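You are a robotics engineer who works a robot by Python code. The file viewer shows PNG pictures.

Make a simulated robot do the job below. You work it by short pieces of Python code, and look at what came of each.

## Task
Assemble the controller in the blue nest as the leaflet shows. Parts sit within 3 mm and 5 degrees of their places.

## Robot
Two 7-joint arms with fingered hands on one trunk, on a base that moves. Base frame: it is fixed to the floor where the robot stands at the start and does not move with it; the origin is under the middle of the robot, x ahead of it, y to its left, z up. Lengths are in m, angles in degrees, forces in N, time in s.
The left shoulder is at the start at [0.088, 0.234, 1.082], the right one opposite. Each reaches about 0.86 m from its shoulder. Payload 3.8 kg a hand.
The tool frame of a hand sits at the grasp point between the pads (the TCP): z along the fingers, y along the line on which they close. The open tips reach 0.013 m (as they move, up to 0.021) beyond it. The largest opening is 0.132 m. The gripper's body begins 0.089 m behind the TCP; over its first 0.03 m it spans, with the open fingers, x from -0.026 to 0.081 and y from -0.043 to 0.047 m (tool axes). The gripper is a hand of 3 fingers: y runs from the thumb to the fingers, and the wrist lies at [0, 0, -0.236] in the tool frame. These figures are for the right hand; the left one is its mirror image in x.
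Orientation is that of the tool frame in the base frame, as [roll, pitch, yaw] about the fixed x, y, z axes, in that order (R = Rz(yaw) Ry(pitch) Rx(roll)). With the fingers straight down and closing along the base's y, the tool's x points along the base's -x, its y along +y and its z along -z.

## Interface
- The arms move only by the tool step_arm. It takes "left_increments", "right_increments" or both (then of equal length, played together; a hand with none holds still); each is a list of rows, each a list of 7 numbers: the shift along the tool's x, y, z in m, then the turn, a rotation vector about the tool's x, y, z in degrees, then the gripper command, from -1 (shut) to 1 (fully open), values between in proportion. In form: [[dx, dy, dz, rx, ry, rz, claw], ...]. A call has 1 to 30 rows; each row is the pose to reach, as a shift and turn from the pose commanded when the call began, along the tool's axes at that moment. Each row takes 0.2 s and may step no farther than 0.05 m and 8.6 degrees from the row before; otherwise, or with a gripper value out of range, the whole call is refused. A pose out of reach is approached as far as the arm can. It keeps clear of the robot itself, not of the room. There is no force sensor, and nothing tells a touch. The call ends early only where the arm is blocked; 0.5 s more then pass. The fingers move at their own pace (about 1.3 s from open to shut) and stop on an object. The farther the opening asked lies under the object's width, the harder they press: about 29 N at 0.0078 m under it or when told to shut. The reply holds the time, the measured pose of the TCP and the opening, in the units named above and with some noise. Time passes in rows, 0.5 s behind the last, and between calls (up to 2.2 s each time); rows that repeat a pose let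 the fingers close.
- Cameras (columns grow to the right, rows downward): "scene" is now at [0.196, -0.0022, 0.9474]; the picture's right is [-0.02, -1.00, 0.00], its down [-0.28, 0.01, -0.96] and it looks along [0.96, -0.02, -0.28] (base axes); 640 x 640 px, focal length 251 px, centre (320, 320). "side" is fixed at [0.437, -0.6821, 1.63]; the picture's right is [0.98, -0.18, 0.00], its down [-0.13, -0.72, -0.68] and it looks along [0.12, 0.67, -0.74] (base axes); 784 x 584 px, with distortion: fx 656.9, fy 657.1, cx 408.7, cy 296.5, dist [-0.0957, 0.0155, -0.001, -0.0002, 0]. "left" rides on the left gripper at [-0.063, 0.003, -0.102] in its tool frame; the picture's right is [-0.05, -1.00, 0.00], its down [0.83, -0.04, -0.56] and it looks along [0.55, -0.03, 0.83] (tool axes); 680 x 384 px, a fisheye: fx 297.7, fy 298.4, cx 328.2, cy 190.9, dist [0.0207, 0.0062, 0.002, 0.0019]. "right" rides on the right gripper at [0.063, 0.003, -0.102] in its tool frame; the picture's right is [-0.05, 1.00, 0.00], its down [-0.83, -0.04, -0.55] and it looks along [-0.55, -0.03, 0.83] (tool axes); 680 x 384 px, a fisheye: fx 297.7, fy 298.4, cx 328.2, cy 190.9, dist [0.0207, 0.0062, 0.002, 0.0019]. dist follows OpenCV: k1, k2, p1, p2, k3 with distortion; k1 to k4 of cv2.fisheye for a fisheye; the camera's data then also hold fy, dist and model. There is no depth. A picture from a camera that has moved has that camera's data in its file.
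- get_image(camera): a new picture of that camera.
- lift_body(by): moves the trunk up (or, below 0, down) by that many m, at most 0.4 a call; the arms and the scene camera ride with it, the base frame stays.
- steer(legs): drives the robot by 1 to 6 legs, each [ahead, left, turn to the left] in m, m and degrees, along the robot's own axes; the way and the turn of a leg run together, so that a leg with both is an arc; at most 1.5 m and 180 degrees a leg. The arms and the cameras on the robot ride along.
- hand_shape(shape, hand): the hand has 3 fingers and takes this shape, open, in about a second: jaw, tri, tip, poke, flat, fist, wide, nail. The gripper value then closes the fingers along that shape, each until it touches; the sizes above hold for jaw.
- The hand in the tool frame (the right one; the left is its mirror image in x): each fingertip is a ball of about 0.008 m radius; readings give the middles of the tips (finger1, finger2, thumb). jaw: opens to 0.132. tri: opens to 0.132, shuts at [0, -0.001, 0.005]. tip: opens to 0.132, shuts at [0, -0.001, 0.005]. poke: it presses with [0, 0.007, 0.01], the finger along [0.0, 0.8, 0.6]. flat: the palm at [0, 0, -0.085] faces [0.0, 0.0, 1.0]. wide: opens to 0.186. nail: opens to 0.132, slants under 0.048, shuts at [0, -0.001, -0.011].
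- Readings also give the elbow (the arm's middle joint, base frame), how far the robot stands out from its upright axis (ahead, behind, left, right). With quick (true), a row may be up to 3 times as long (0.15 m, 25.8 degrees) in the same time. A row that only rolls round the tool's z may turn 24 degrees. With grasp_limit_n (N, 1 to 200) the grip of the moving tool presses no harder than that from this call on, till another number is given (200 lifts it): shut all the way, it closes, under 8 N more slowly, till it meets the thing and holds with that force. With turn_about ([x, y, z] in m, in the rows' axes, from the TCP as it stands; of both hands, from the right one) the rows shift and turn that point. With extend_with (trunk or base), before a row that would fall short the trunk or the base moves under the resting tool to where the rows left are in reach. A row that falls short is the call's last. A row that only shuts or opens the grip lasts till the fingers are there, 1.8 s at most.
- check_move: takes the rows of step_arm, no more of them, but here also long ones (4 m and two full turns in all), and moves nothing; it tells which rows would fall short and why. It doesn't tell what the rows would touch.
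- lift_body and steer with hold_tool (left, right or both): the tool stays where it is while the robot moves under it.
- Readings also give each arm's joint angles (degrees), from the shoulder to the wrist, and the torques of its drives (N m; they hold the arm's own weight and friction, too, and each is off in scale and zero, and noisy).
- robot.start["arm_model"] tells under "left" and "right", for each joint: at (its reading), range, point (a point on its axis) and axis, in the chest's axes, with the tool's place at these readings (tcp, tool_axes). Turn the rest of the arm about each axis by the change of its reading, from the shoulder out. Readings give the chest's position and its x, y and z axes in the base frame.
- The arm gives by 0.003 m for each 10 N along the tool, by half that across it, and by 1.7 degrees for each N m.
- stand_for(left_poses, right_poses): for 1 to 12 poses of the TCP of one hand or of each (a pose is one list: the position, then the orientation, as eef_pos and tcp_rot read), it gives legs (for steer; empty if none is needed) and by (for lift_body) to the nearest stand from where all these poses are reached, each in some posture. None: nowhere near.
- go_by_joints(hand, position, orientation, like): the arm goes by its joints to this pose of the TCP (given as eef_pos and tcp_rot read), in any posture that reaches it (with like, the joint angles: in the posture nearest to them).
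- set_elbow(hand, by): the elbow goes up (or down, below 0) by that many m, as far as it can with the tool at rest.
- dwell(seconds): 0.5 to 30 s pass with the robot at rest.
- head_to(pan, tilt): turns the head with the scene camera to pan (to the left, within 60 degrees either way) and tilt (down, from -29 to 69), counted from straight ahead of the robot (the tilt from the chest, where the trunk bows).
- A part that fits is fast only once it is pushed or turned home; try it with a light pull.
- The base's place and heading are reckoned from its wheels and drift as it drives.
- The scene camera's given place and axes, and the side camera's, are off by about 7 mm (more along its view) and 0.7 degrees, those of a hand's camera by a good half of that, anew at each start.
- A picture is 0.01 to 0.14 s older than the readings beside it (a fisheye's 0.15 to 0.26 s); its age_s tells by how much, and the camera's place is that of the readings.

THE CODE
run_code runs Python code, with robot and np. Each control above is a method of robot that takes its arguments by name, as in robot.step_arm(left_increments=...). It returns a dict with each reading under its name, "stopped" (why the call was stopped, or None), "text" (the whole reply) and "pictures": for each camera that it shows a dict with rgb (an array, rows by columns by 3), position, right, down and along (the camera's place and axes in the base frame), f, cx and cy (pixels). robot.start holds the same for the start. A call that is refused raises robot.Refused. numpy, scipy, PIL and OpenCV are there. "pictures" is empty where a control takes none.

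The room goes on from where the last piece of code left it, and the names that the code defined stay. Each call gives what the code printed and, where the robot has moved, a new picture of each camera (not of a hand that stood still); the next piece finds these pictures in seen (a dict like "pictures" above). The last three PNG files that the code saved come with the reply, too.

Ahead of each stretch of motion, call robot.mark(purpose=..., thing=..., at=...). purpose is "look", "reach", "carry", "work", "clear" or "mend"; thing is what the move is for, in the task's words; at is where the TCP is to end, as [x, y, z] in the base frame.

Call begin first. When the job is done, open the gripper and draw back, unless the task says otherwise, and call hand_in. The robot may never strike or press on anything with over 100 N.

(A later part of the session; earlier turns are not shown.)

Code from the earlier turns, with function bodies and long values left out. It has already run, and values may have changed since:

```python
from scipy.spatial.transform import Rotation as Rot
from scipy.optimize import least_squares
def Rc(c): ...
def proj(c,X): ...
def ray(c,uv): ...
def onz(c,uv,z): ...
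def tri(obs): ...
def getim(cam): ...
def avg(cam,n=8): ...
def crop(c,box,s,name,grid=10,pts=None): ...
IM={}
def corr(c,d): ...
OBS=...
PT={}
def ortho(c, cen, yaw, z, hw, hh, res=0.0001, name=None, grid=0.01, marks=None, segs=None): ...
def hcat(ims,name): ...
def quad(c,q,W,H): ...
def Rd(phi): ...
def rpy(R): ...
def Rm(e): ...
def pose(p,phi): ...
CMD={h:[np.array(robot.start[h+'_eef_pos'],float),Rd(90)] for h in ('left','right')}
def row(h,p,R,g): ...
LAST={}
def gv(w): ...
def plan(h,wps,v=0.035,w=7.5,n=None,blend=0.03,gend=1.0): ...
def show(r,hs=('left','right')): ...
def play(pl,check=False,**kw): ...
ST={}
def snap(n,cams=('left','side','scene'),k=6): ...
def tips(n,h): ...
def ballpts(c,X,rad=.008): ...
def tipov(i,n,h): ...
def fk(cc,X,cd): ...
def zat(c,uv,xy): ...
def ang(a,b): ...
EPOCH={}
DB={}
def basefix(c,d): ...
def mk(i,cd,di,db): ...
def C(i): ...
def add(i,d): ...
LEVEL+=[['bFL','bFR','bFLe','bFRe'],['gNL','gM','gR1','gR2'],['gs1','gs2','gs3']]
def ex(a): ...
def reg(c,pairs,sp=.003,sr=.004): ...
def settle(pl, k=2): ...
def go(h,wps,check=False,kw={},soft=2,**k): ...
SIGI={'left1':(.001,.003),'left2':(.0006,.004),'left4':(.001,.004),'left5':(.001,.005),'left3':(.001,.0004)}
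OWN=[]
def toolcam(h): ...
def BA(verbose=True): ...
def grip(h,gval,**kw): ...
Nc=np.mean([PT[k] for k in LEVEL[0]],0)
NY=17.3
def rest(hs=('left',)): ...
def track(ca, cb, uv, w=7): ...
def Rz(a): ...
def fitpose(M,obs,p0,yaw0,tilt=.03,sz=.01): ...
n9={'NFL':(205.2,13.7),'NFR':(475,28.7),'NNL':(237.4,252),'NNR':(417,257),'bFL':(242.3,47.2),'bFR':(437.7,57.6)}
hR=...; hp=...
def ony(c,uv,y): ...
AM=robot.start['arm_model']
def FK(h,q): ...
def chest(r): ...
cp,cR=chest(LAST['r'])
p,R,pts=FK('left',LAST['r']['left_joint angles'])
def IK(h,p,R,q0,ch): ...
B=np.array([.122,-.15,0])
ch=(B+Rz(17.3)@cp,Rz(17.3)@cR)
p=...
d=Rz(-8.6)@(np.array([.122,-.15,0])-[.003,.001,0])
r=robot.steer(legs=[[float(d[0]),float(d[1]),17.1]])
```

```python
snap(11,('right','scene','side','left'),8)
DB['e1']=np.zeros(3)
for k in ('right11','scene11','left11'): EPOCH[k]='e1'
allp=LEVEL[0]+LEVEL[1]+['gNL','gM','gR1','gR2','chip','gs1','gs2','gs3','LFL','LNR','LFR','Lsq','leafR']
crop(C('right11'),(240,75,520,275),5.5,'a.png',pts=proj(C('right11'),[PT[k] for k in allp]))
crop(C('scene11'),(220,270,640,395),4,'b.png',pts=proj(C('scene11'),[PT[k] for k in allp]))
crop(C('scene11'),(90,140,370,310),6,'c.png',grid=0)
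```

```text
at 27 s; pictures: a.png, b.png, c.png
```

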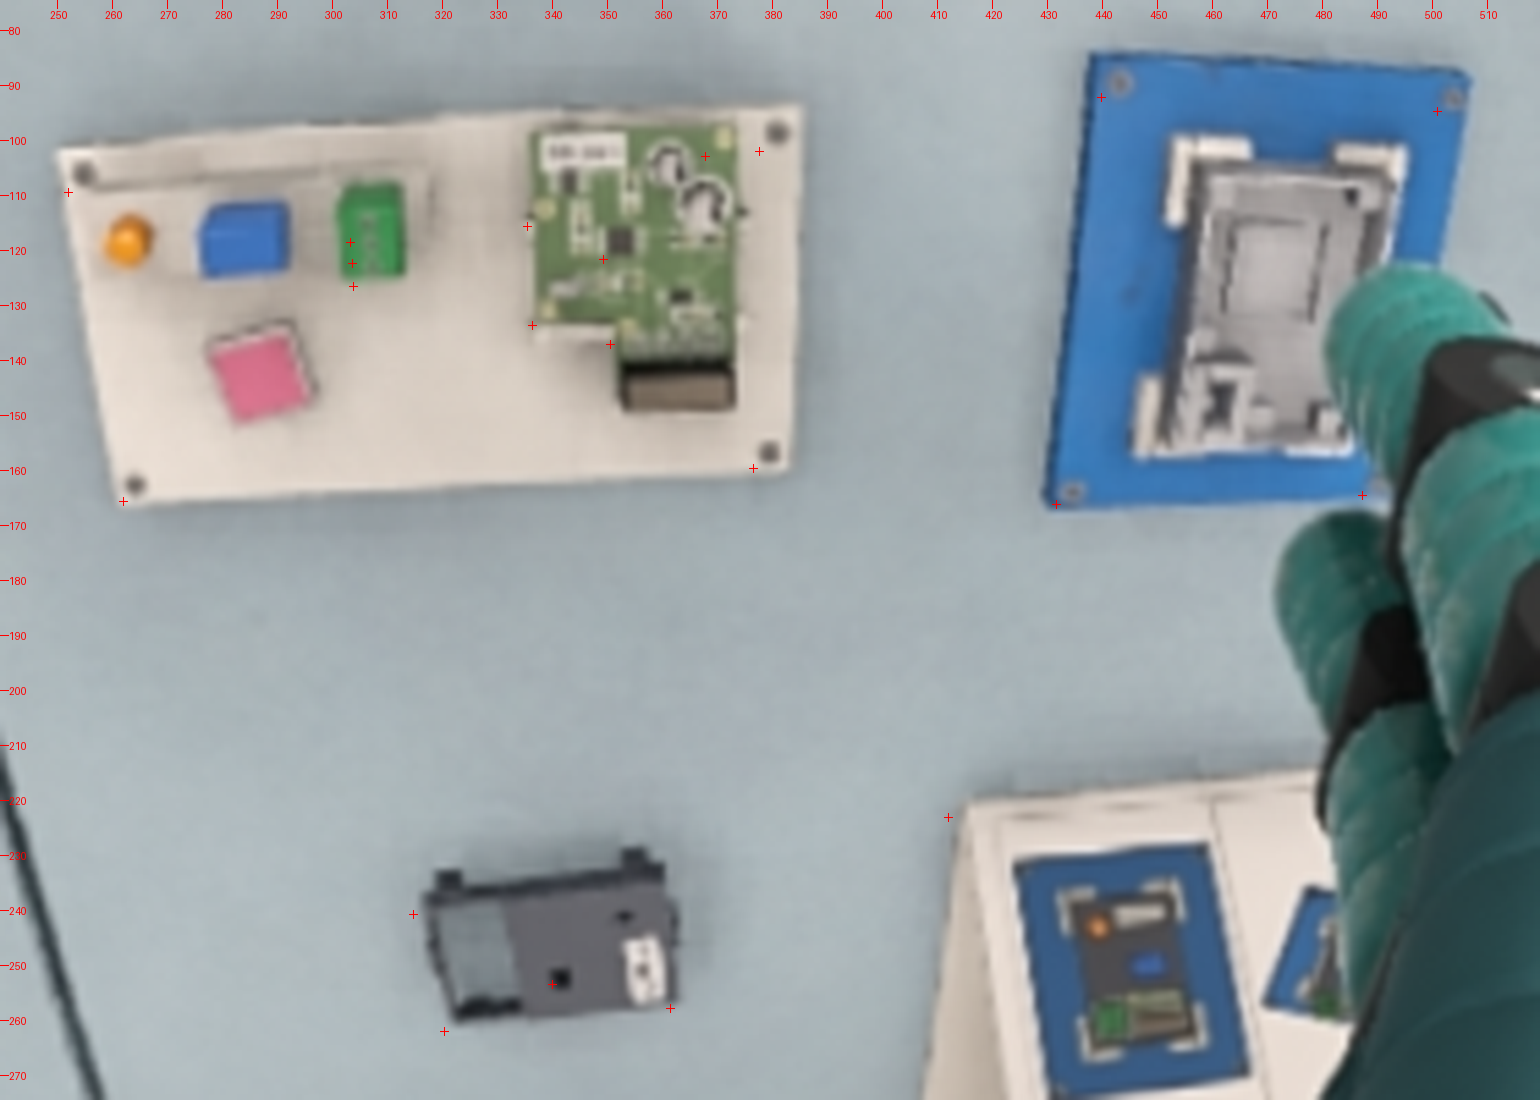

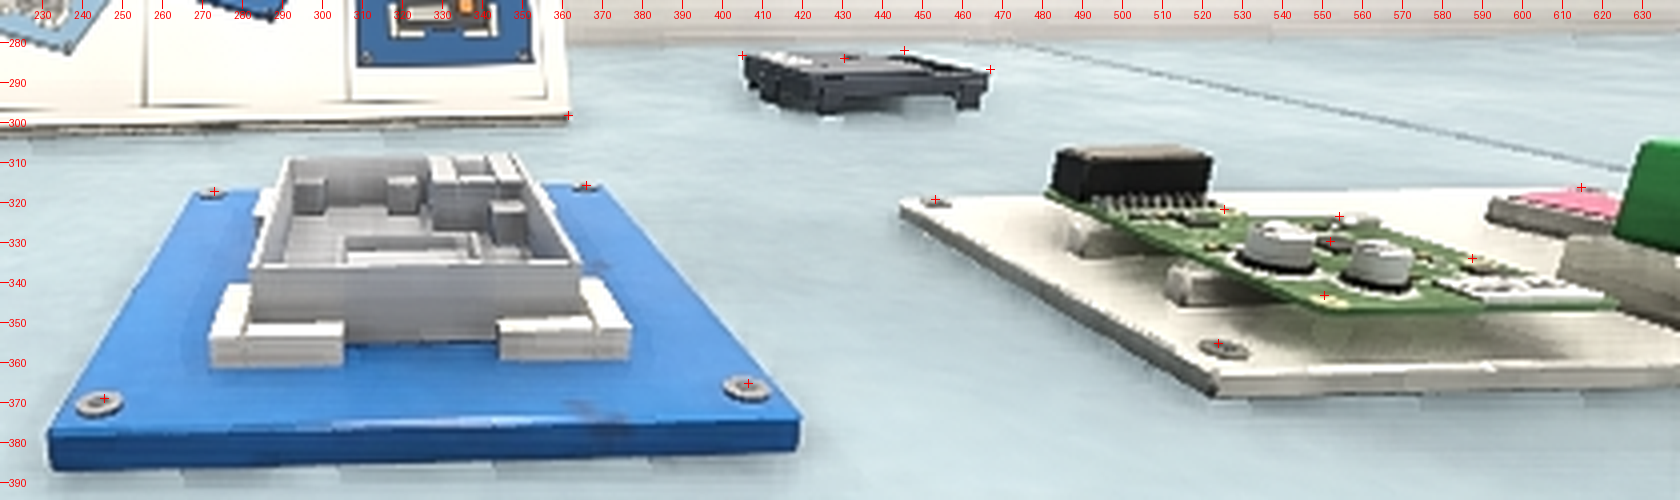

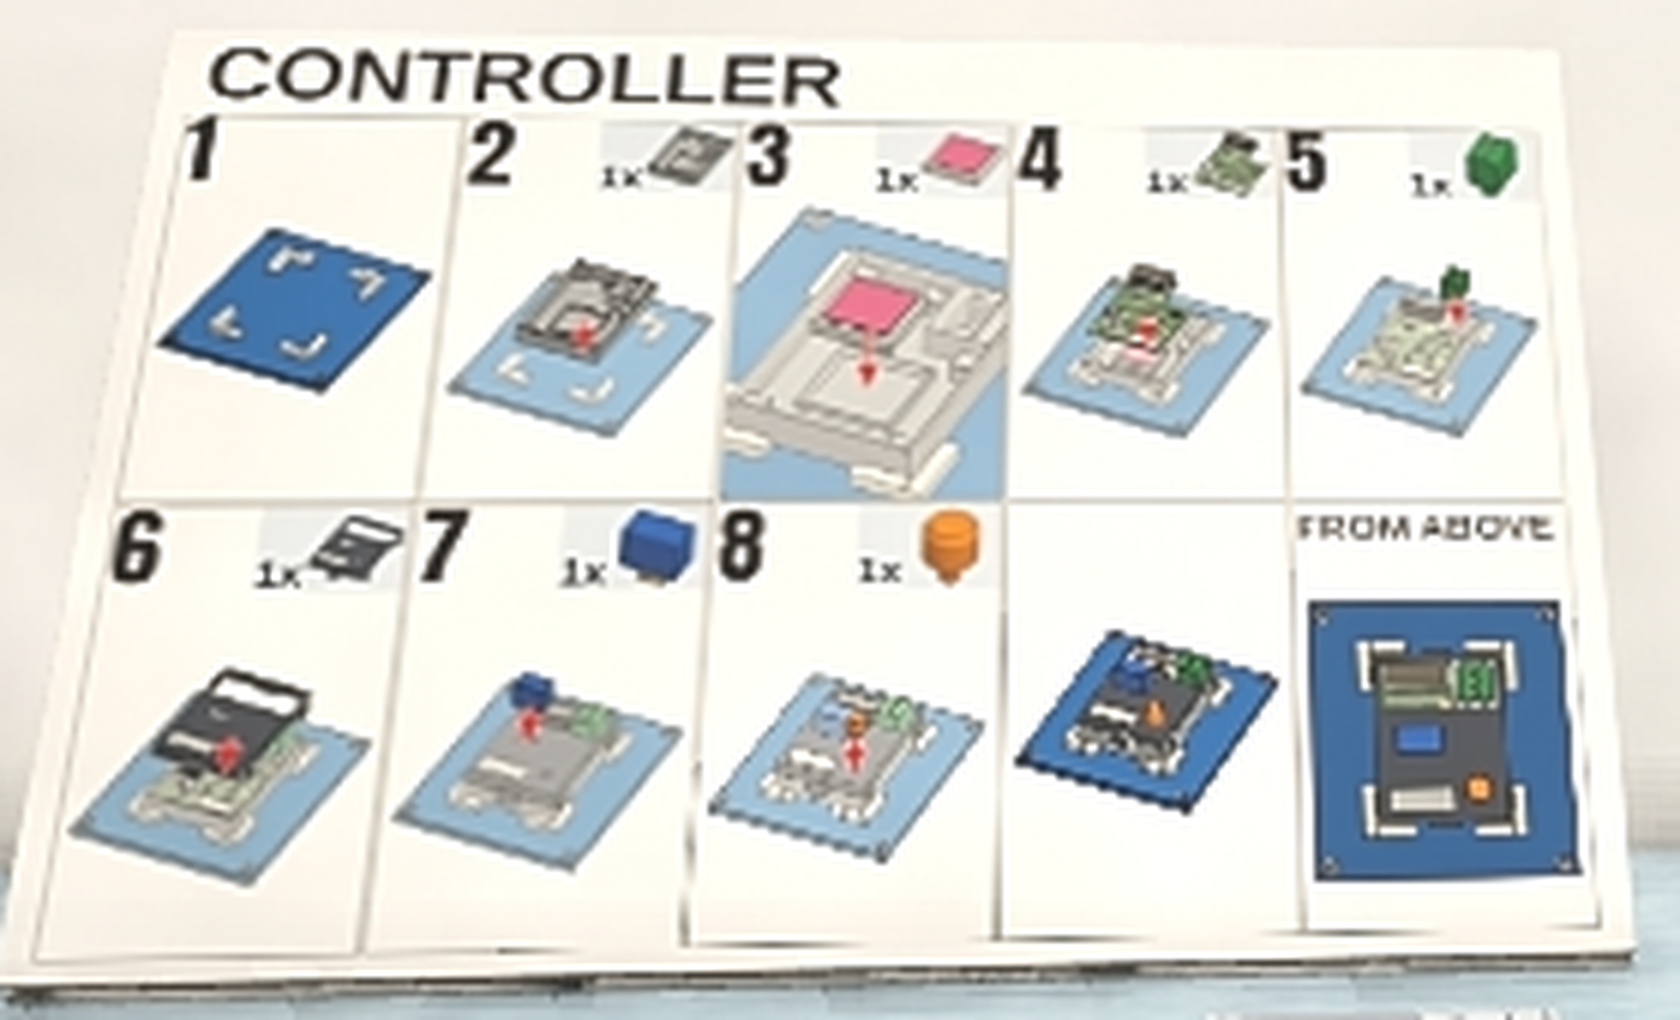

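```python
add('right11',{'TNR':(254.7,106),'TNL':(380.9,98.6),'TFL':(379.3,156.7),'TFR':(264,162.6),'NNR':(443,89.6),'NNL':(503.6,92.2),'NFR':(434.6,163.8),'gNL':(371.2,99.5),'gR2':(338.6,112.2),'gR1':(339.2,130.6),'chip':(352.4,118.3),'Lsq':(341.4,252.2),'Lrd':(353,241)})
add('side0',{'Lrd':(571.4,351)}); LEVEL[3].append('Lrd')
add('scene11',{'NNL':(244.3,369.9),'NNR':(406,366),'NFL':(272.6,317.5),'NFR':(365.6,315.8),'TNL':(525,356),'TFL':(453,319.5),'gNL':(551.5,344.5)})
add('left9',n9); SIGI['left9']=(.0007,.0007)
SIGI['right11']=(.002,.001); SIGI['right0']=(.0006,.0006); SIGI['left0']=(.0006,.0006); SIGI['left3']=(.001,.0007)
del OBS['LNR']['right0']
for P,uv in zip([(.012,.074,.005),(-.012,.074,.005),(0,-.075,.004)],[(496.5,139),(486.5,182.5),(178.5,175)]): OWN.append(('right',np.array(P),uv,2.))
BA()
def W2O(p):  # world (fit) -> the robot's own reckoning
    d=DB['e1']; o=np.array([.5,-.1,0]); return Rot.from_rotvec([0,0,-d[2]]).as_matrix()@(np.array(p)-o-[d[0],d[1],0])+o
def O2W(p):
    d=DB['e1']; o=np.array([.5,-.1,0]); return Rot.from_rotvec([0,0,d[2]]).as_matrix()@(np.array(p)-o)+o+[d[0],d[1],0]
pad=tri([(C('side0'),(488.3,467.5)),(C('right0'),(291.7,235.3)),(C('right11'),(286.7,143.1))]); print(pad,W2O(pad[0]))
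for k in ['TFL','TFR','NFL','gNL','Lsq','Lrd']: print(k,PT[k])
```

```text
side [ 3.1 -2.3  0.1] [-0.32 -0.1   0.01]
scene [-3.1 -2.1  0.6] [0.22 0.4  0.68]
left [-2.  -5.2  9.7] [-0.37 -0.17  0.24]
right [-4.2  3.3 -3.8] [ 0.07  0.04 -0.13]
{'e1': array([ 0.0018, -0.0005,  0.0026])}
  pose left2 [-0.   0.3  1.1]
  pose left4 [ 0.6 -0.7  1.4]
  pose left5 [-0.8 -0.9  4.4]
  pose left9 [-0.   0.2  1.4]
  pose right11 [ 3.  -1.8 -0.4]
left0 rms 0.40 {'pA': [1.3, 0.2]}
left1 rms 0.26 {}
left2 rms 0.10 {}
left3 rms 0.12 {}
left4 rms 0.16 {}
left5 rms 0.11 {}
left9 rms 0.21 {}
right0 rms 0.22 {}
right11 rms 0.15 {}
scene0 rms 0.27 {}
scene11 rms 0.15 {}
scene4 rms 0.23 {}
side0 rms 0.22 {}
OWN left [-0.012   0.0499  0.0052] [-0.3 -2.1]
OWN left [ 0.     -0.0516  0.004 ] [-2.3  0.8]
cost 52.95661073406861
(array([ 0.6081, -0.3087,  0.8738]), [array([ 0.1, -0.2]), array([-0.1, -0.2]), array([-0. ,  0.1])]) [ 0.6057 -0.3084  0.8738]
TFL [ 0.5983 -0.1613  0.8671]
TFR [ 0.6539 -0.3391  0.867 ]
NFL [0.5528 0.0337 0.869 ]
gNL [ 0.5094 -0.2055  0.8767]
Lsq [ 0.8067 -0.1656  0.8776]
Lrd [ 0.7729 -0.1527  0.8776]
at 27 s; pictures: none, as the robot has not moved
```

```python
def sync(r,hs=('left','right')):
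    for h in hs: CMD[h]=[np.array(r[h+'_eef_pos'],float),Rm(r[h+'_tcp_rot'])]
sync(LAST['r'])
tp=W2O(pad[0]); tp[2]=.945
q,e,el=IK('right',tp,Rd(210.5),np.array([108,90,-62,125,-78,90,45]),chest(LAST['r'])); print(np.round(q),e,el)
robot.mark(purpose='reach',thing='pink pad',at=[float(tp[0]),float(tp[1]),.872])
r=robot.go_by_joints(hand='right',position=[float(x) for x in tp],orientation=[float(x) for x in rpy(Rd(210.5))],like=[float(x) for x in q]); LAST['r']=r
CMD['right']=[tp.copy(),Rd(210.5)]; show(r,['right'])
r=robot.hand_shape(shape='nail',hand='right'); LAST['r']=r; print(r['text'])
```

```text
[107.  95. -63. 121. -73.  94.  40.] 0.0003119675500453608 [ 0.4814 -0.5788  1.1519]
t 30.3 stopped None
right [0.6046, -0.3079, 0.9452] [180.0, 0.3, -59.6] err mm [-1.1  0.5  0.2] deg [ 0.3  0.2 -0.1] gap 0.132
  tips [[0.0122, 0.0738, 0.0056], [-0.0119, 0.0741, 0.0044], [0.0003, -0.0746, 0.0039]] 
  q [103.1, 94.4, -58.9, 121.4, -72.9, 94.8, 40.7] tau [9.87, 5.63, 5.98, -1.55, 0.08, 0.09, 0.06] elbow [0.4857, -0.5809, 1.1454]
  chest [0.1559, -0.1363, 1.0727] base [0.1136, -0.1526, 16.9]
time_s: 31.2
left_eef_pos: [0.3666, 0.1586, 1.0507]
left_tcp_rot: [-179.8, 0.0, -162.8]
left_finger_gap: 0.0774
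left_shape: jaw
left_fingertips: [[-0.0117, 0.0457, 0.0043], [0.0114, 0.0462, 0.005], [-0.0001, -0.0467, 0.0044]]
left_joint angles: [120.9, 87.7, -49.4, 129.9, -52.4, 106.5, -10.6]
left_joint torques: [9.55, 1.25, 2.56, -3.12, -0.08, -0.15, 0.06]
left_elbow: [0.2137, 0.3947, 1.1837]
right_eef_pos: [0.6048, -0.3086, 0.9453]
right_tcp_rot: [180.0, 0.3, -59.7]
right_finger_gap: 0.132
right_shape: nail
right_fingertips: [[0.0122, 0.0738, 0.0056], [-0.0119, 0.0741, 0.0044], [0.0003, -0.0746, 0.0039]]
right_joint angles: [103.2, 94.5, -58.8, 121.3, -72.9, 94.8, 40.7]
right_joint torques: [9.39, 5.45, 5.75, -1.78, -0.02, 0.0, 0.02]
right_elbow: [0.4806, -0.5798, 1.1491]
trunk travel left (down, up): [-0.371, 0.11]
robot x, y, heading: [0.1136, -0.1526, 16.9]
stands out: [0.507, 0.28, 0.559, 0.59]
chest position: [0.1559, -0.1363, 1.0726]
chest axes: [[0.852, 0.2607, -0.454], [-0.2926, 0.9562, 0.0], [0.4341, 0.1328, 0.891]]
head pan, tilt: [-1.2, 16.4]
at 31 s; pictures: scene, right, side
```

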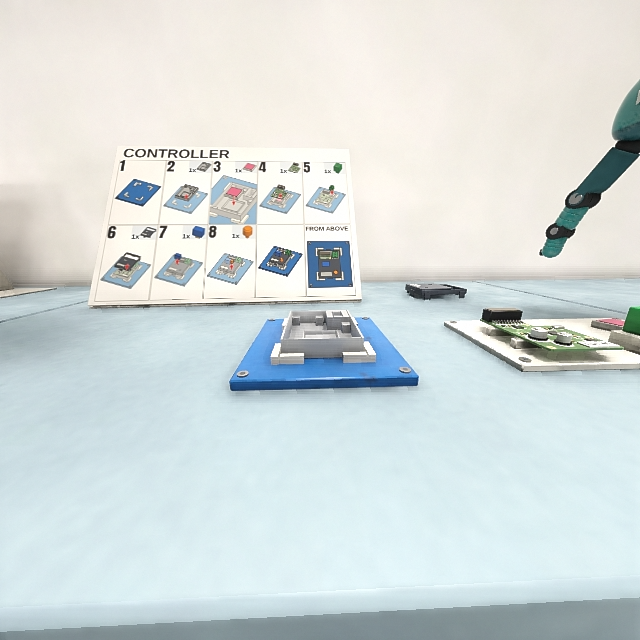

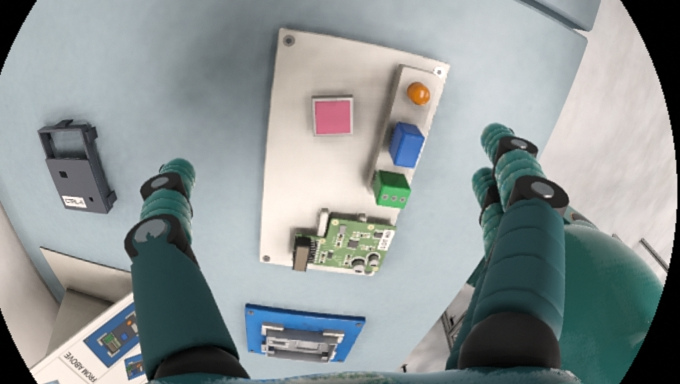

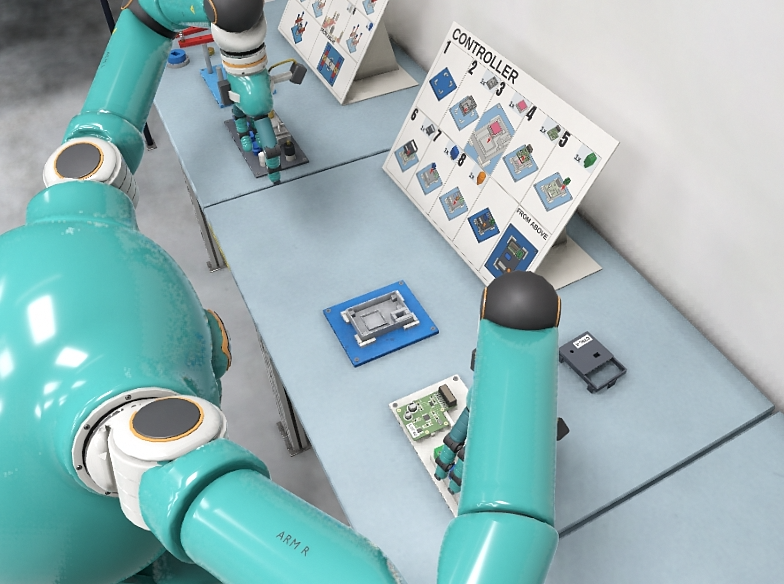

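```python
def snap(n,cams=('right','side','scene'),k=6):
    for c in cams:
        IM[c+str(n)]=(c,avg(c,k))
        if c!='side': EPOCH[c+str(n)]='e1'
    ST[n]=LAST['r']
snap(12)
c=C('right12')
crop(c,(270,20,460,160),7.5,'a.png',pts=proj(c,[PT[k] for k in allp]))
crop(c,(240,160,420,370),6,'b.png',pts=proj(c,[PT[k] for k in allp]))
crop(c,(30,110,130,225),10,'c.png',pts=proj(c,[PT[k] for k in allp]))
```

```text
at 31 s; pictures: a.png, b.png, c.png
```

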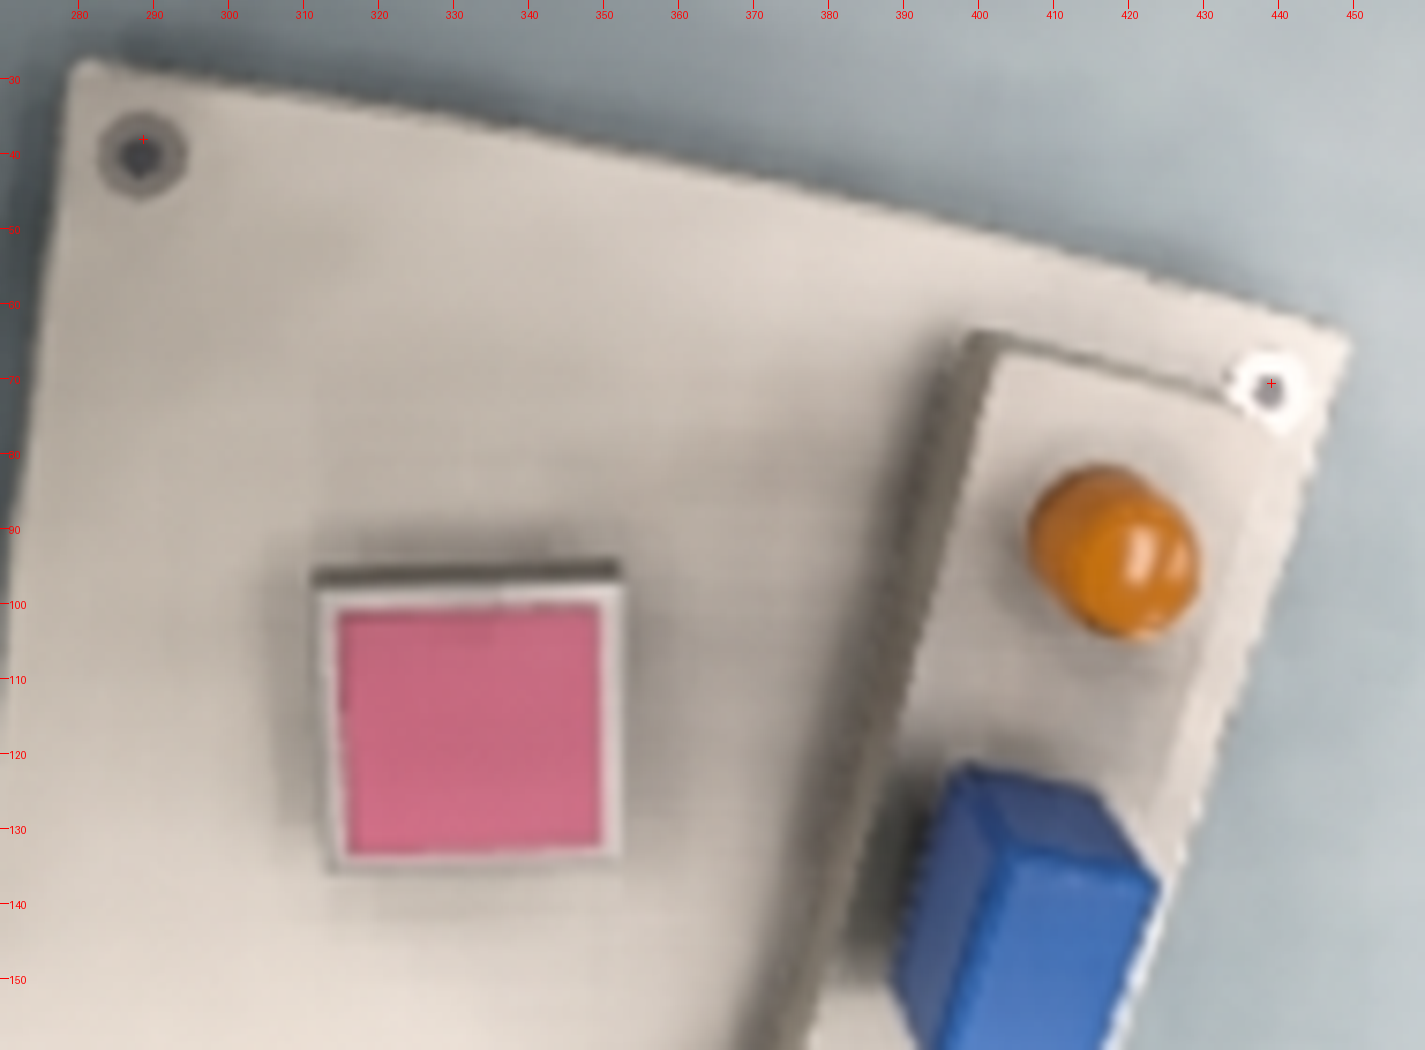

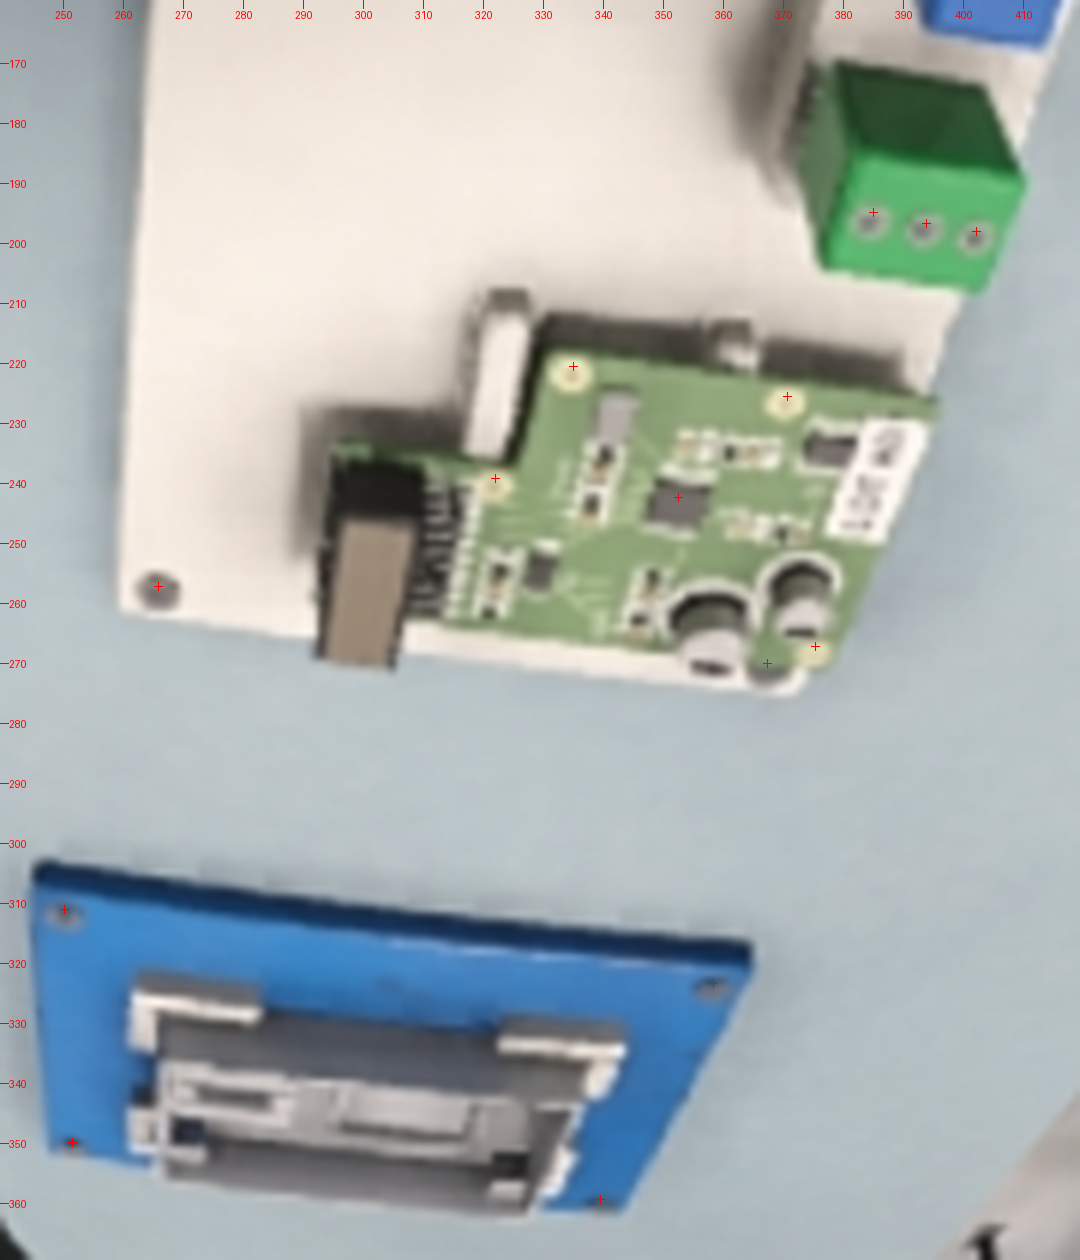

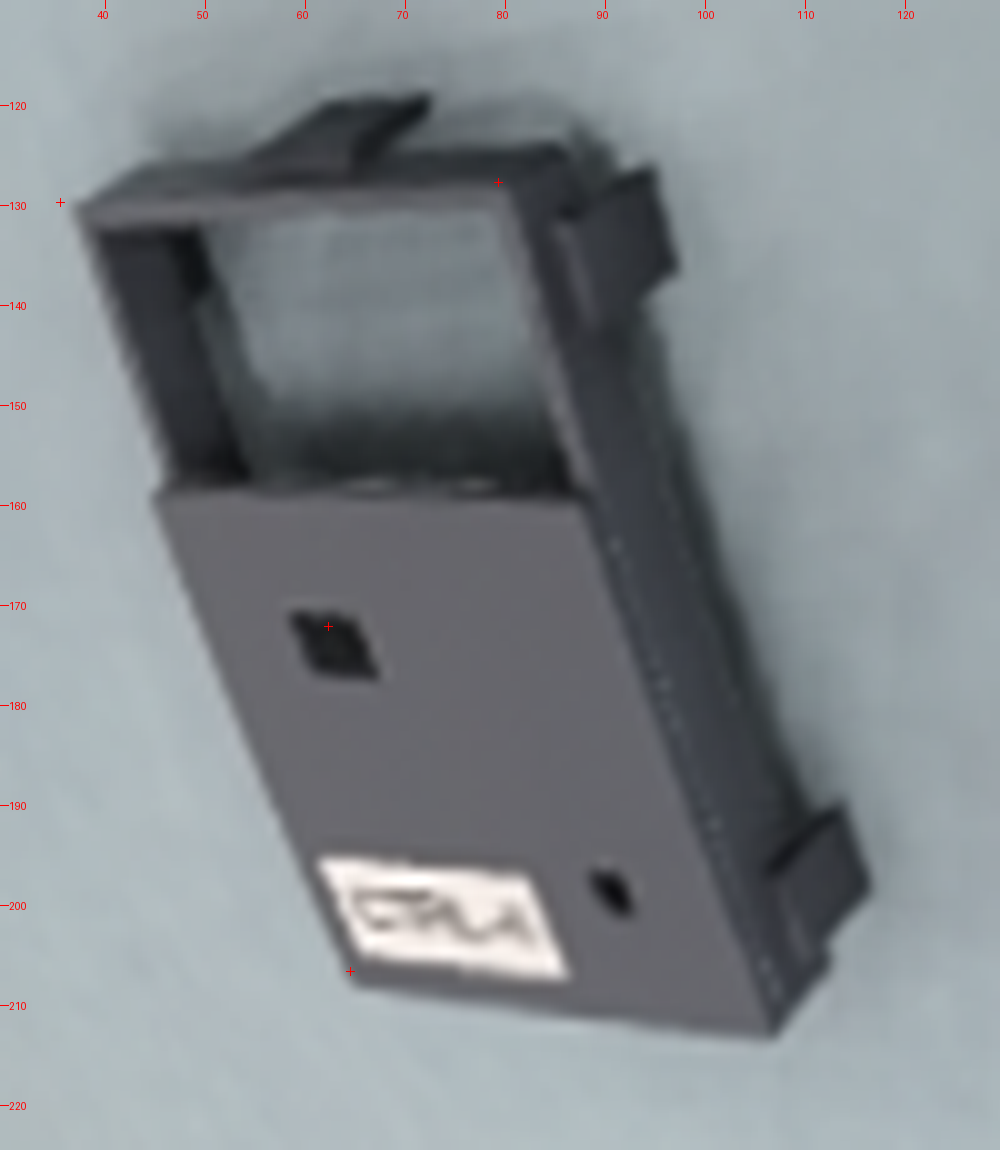

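```python
add('right12',{'TFR':(288.2,40.2),'TNR':(438.8,71.6),'TFL':(265.8,258),'NFR':(250.2,312),'NNR':(358.2,324.2),'NFL':(251.3,350.2),'gR1':(334.6,221.6),'gR2':(370.4,226.5),'gM':(321.8,240.2),'chip':(352.3,243.2),'gs3':(384.8,196.3),'gs2':(393.5,197.6),'gs1':(402,199),'Lsq':(63,174),'Lrd':(90.6,198.7),'LFL':(64.7,208),'LNL':(107,213.3),'LNR':(80.3,128),'LFR':(36.7,129.8)})
add('side0',{'LNL':(557.5,348)}); LEVEL[3].append('LNL')
SIGI['right12']=(.0006,.0006)
BA()
def T(d,name=''):
    X,e=tri([(C(i),uv) for i,uv in d.items()]); print(name,X,'N',np.round(Rz(NY).T@(X-Nc)*1000,1),'e',np.round(np.abs(e).max(),1)); return X
Nc=np.mean([PT[k] for k in LEVEL[0]],0); NY=(ang(PT['NNL'],PT['NFL'])+ang(PT['NNR'],PT['NFR'])+ang(PT['NFR'],PT['NFL'])+ang(PT['NNR'],PT['NNL'])-180)/4; print(Nc,NY)
def T2(n,a,b,**k): return T(dict(right12=a,side0=b,**k),n)
PAD=[T2('padFR',(311.6,98),(502.6,468.5)),T2('padNR',(352.5,96.8),(487.7,480.6)),T2('padNL',(352,133.6),(473.7,467.3)),T2('padFL',(313.2,136),(488.4,454.6))]
CON=[T2('cFR',(297.5,246),(456,398.8),left4=(650.3,157.3)),T2('cNR',(309,246.3),(449.6,401.8),left4=(642.5,173)),T2('cNL',(305.3,271),(438.3,386.3),left4=(620,169)),T2('cFL',(291.6,269.7),(444.7,383.6),left4=(625.3,154))]
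GR=[T2('gFR',(381.3,184.8),(452.6,450.8)),T2('gNR',(410.5,189.3),(439.5,456.8)),T2('gNL',(403.6,208.3),(433.3,448)),T2('gFL',(376.6,204.3),(446.3,442.4))]
BL=[T2('bFR',(403.5,132.5),(465.4,475.7)),T2('bNR',(424,137.3),(456.6,480)),T2('bNL',(413,167.8),(447.5,466.7)),T2('bFL',(393.3,164.8),(456.2,462.6))]
print('green bottom',zat(C('right12'),(378.5,169.5),GR[0]),zat(C('right12'),(403,173.6),GR[1]),'blue',zat(C('right12'),(398,121),BL[0]),'pad',zat(C('right12'),(311,95.2),PAD[0]),zat(C('side0'),(487.7,482.7),PAD[1]))
for k in ['TFL','gNL','gM','gR1','gR2','LFL','LNL','LNR','LFR','Lsq','Lrd']: print(k,PT[k],np.round(Rz(NY).T@(PT[k]-Nc)*1000,1))
hcat([ortho(C('right12'),np.mean(PAD,0),30.5,np.mean(PAD,0)[2],.06,.06,res=.00015)],'a.png')
```

```text
side [ 3.8 -0.8  2. ] [-0.24 -0.15  0.06]
scene [-3.6 -2.   0.7] [0.23 0.46 0.7 ]
left [-2.  -5.2  9.8] [-0.38 -0.2   0.26]
right [-4.   3.4 -3.7] [ 0.15  0.04 -0.12]
{'e1': array([ 0.0019, -0.0008,  0.0027])}
  pose left2 [-0.   0.3  1.2]
  pose left4 [ 0.6 -0.6  1.4]
  pose left5 [-0.8 -0.8  4.4]
  pose left9 [-0.1  0.3  1.4]
  pose right11 [ 3.3 -1.4 -0.4]
left0 rms 0.39 {'pA': [1.3, 0.2]}
left1 rms 0.26 {}
left2 rms 0.10 {}
left3 rms 0.12 {}
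left4 rms 0.17 {}
left5 rms 0.11 {}
left9 rms 0.21 {}
right0 rms 0.24 {}
right11 rms 0.19 {}
right12 rms 0.17 {}
scene0 rms 0.30 {}
scene11 rms 0.15 {}
scene4 rms 0.24 {}
side0 rms 0.22 {}
OWN left [-0.012   0.0499  0.0052] [-0.2 -2.1]
OWN left [ 0.     -0.0516  0.004 ] [-2.1  0.8]
cost 57.89784903623553
[ 0.5084 -0.0355  0.8691] 17.288775677776094
padFR [ 0.6248 -0.3136  0.8743] N [  28.5 -300.2    5.3] e 0.0
padNR [ 0.6026 -0.3255  0.8724] N [   3.7 -304.9    3.3] e 0.2
padNL [ 0.59   -0.3031  0.8703] N [  -1.6 -279.8    1.2] e 0.2
padFL [ 0.6124 -0.2906  0.8731] N [  23.4 -274.5    4.1] e 0.1
cFR [ 0.5866 -0.2094  0.8882] N [  23.  -189.3   19.1] e 1.3
cNR [ 0.5772 -0.2126  0.8878] N [  13.  -189.6   18.8] e 0.9
cNL [ 0.5682 -0.1854  0.8883] N [  12.5 -161.    19.3] e 0.7
cFL [ 0.5778 -0.1816  0.8878] N [  22.8 -160.1   18.7] e 1.0
gFR [ 0.5641 -0.2907  0.8982] N [ -22.7 -260.3   29.1] e 0.7
gNR [ 0.5461 -0.2972  0.8998] N [ -41.8 -261.1   30.7] e 1.2
gNL [ 0.541  -0.283   0.8992] N [ -42.4 -246.    30.2] e 0.5
gFL [ 0.5588 -0.2773  0.8985] N [ -23.8 -245.9   29.4] e 0.0
bFR [ 0.572  -0.3269  0.8986] N [ -25.9 -297.2   29.6] e 0.7
bNR [ 0.5601 -0.3309  0.8995] N [ -38.5 -297.4   30.5] e 0.5
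bNL [ 0.5532 -0.3107  0.898 ] N [ -39.  -276.1   28.9] e 0.3
bFL [ 0.565  -0.3064  0.8971] N [ -26.4 -275.5   28.1] e 0.1
green bottom 0.8787235709732425 0.8786978272512138 blue 0.8801618561532039 pad 0.8682642065232893 0.8670003613768114
TFL [ 0.5981 -0.1612  0.8671] [  48.2 -146.7   -2. ]
gNL [ 0.5092 -0.2053  0.8767] [ -49.7 -162.4    7.7]
gM [ 0.567  -0.2142  0.8767] [   2.8 -188.1    7.7]
gR1 [ 0.5671 -0.2363  0.8767] [  -3.7 -209.3    7.6]
gR2 [ 0.5399 -0.2448  0.8767] [ -32.2 -209.2    7.7]
LFL [ 0.8077 -0.1203  0.8778] [ 260.5 -169.9    8.8]
LNL [ 0.7534 -0.1437  0.8778] [ 201.8 -176.2    8.7]
LNR [ 0.7843 -0.2216  0.8777] [ 208.1 -259.8    8.7]
LFR [ 0.8386 -0.1981  0.8777] [ 266.9 -253.4    8.7]
Lsq [ 0.8056 -0.1653  0.8778] [ 245.2 -212.3    8.8]
Lrd [ 0.7721 -0.1524  0.8778] [ 217.  -190.1    8.8]
at 31 s; pictures: a.png
```

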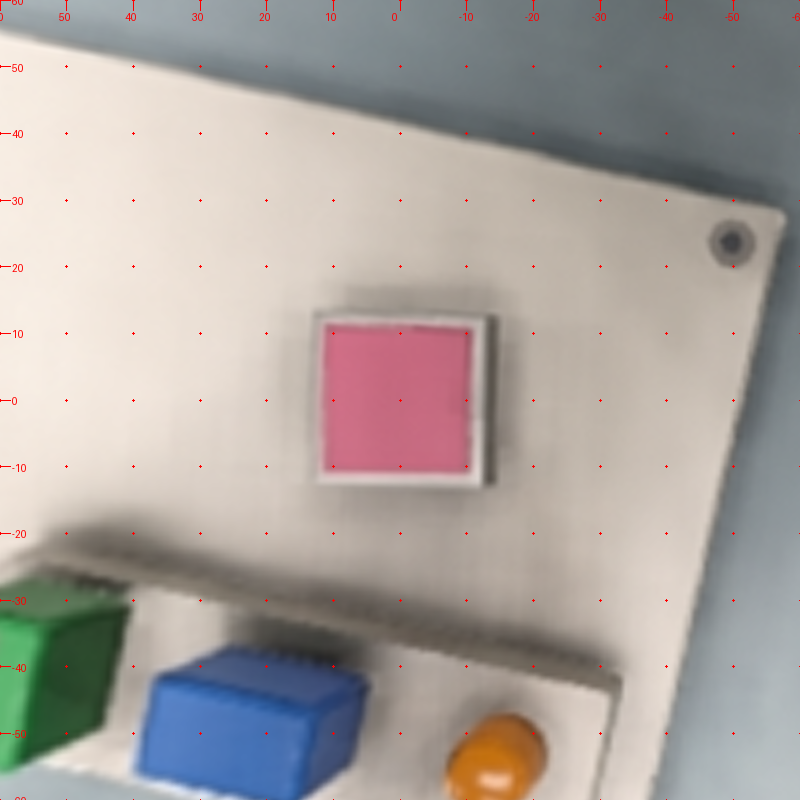

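```python
padc=onz(C('right12'),[(311.6,98),(352.5,96.8),(352,133.6),(313.2,136)],.8725); PY=(ang(padc[1],padc[0])+ang(padc[2],padc[3])+ang(padc[0],padc[3])+ang(padc[1],padc[2])-180)/4
print(padc,PY,[np.linalg.norm(padc[i]-padc[i-1]) for i in range(4)])
PC=padc.mean(0); DY=np.degrees(DB['e1'][2])
def RO(phi): return Rd(phi-DY)
g=W2O(PC); g[2]=.897
r=go('right',[([g[0],g[1],.925],RO(PY+255),gv(.04)),(g,RO(PY+270),gv(.037))],v=.015,w=8,blend=.005)
snap(13)
crop(C('right13'),(200,60,480,260),5,'a.png',pts=np.vstack([ballpts(C('right13'),O2W(X)) for X in tips(13,'right')]))
```

```text
[[ 0.6247 -0.3131  0.8725]
 [ 0.6026 -0.3256  0.8725]
 [ 0.5906 -0.3037  0.8725]
 [ 0.6123 -0.2904  0.8725]] 29.693499049443318 [0.025903379259927677, 0.025366554655277377, 0.024991002002767815, 0.025491153472741154]
t 34.2 stopped None
right [0.6049, -0.3083, 0.8977] [180.0, 0.2, 29.6] err mm [-0.2 -0.6  0.7] deg [-0.1  0.2  0.1] gap 0.0386
  tips [[0.0118, 0.0272, -0.0102], [-0.0121, 0.0267, -0.0113], [0.0001, -0.029, -0.0124]] 
  q [95.6, 93.6, -58.2, 123.7, -78.3, 90.0, -47.6] tau [9.22, 6.25, 5.82, -1.34, -0.06, -0.08, 0.06] elbow [0.4849, -0.5827, 1.129]
  chest [0.1569, -0.1355, 1.0704] base [0.1136, -0.1526, 16.9]
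at 34 s; pictures: scene, right, side, a.png
```

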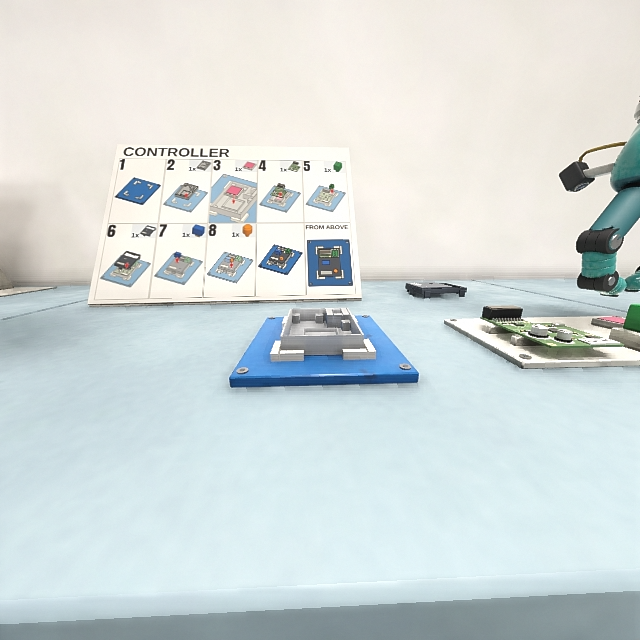

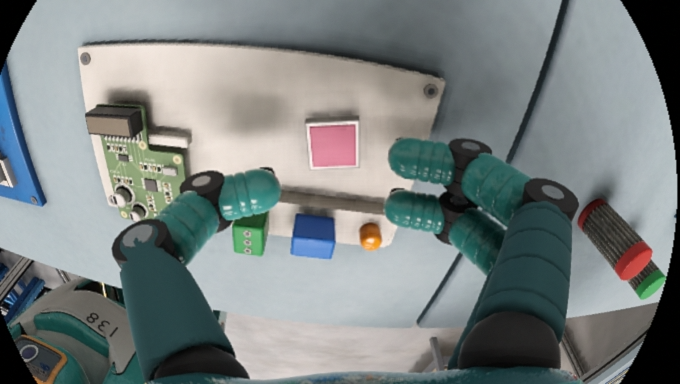

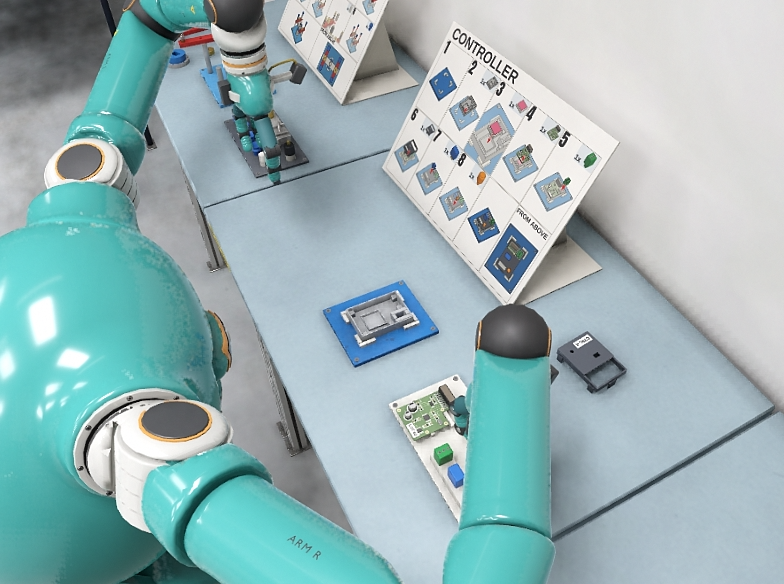

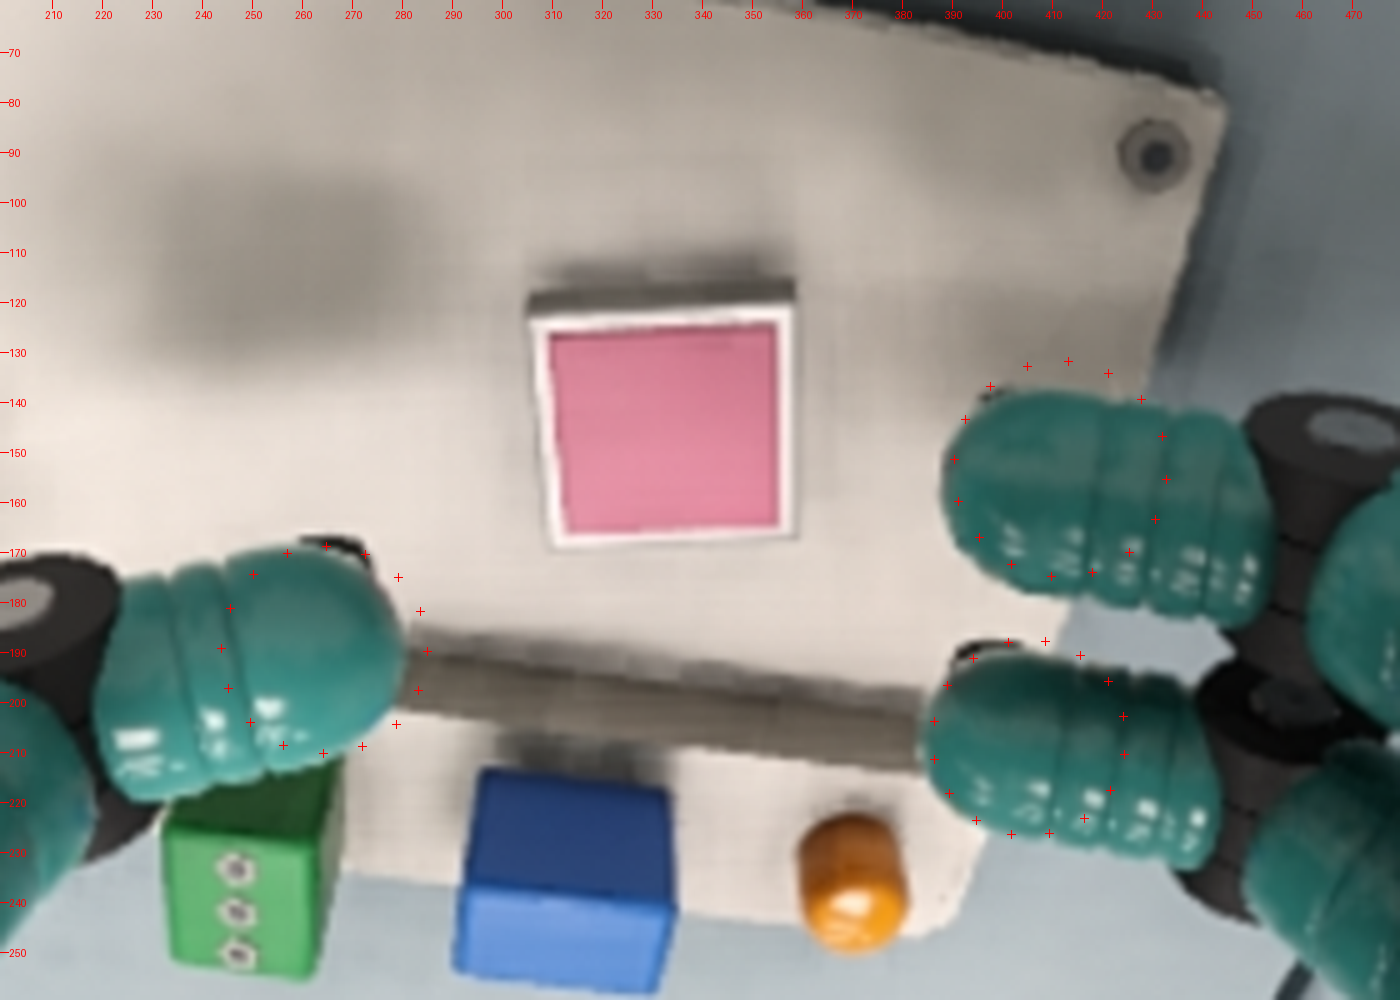

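```python
def tipov(i,n,h): return np.vstack([ballpts(C(i),O2W(X) if n>10 else X) for X in tips(n,h)])
crop(C('scene13'),(555,210,640,340),9,'a.png',pts=tipov('scene13',13,'right'))
# housing interior heights from the left camera's pictures
c=reg(C('left9'),list(n9.items()),sr=.006)
def toH(X): return hR.T@(X-hp)
def inH(c,uv,z):
    d=ray(c,uv)@hR; o=toH(c['position']); t=(z-o[2])/d[:,2]; return (o+d*t[:,None])*1000
Hc0=np.mean([PT[k] for k in ['HFL','HFR','HNR','HNL']],0); a0=(ang(PT['HFL'],PT['HFR'])+ang(PT['HNL'],PT['HNR']))/2
for n,d in {'fr+x+y':{'left1':(297.6,121.2),'left2':(297,160.8),'left0':(250,100)},'fr+x-y':{'left1':(355,124.3),'left2':(373.8,164.3)},'fr-x-y':{'left1':(350,173.3),'left2':(365,223)},'fr-x+y':{'left1':(297.2,171),'left2':(298,221.5)},'floor-x+y':{'left1':(301,165.3),'left2':(302.5,213.5)},'floor-x-y':{'left1':(347.3,166.7),'left2':(362,216)}}.items():
    X,e=tri([(C(i),uv) for i,uv in d.items()]); print(n,np.round(Rz(a0).T@(X-Hc0)*1000,1))
hcat([ortho(C(i),Hc0,a0,Hc0[2]-.0095,.032,.045,grid=.005) for i in ('left3','left0')],'b.png')
crop(C('scene11'),(265,300,385,365),13,'c.png')
```

```text
shift [ 0.  -0.   0.1] [ 0.   -0.02  0.01] res 0.4
fr+x+y [ 6.9 15.3 -6.7]
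fr+x-y [  4.9 -15.3 -10.6]
fr-x-y [-26.  -15.4 -10.6]
fr-x+y [-25.5  15.5  -9.3]
floor-x+y [-23.5  13.6 -12.9]
floor-x-y [-21.  -13.3  -9.5]
at 34 s; pictures: a.png, b.png, c.png
```

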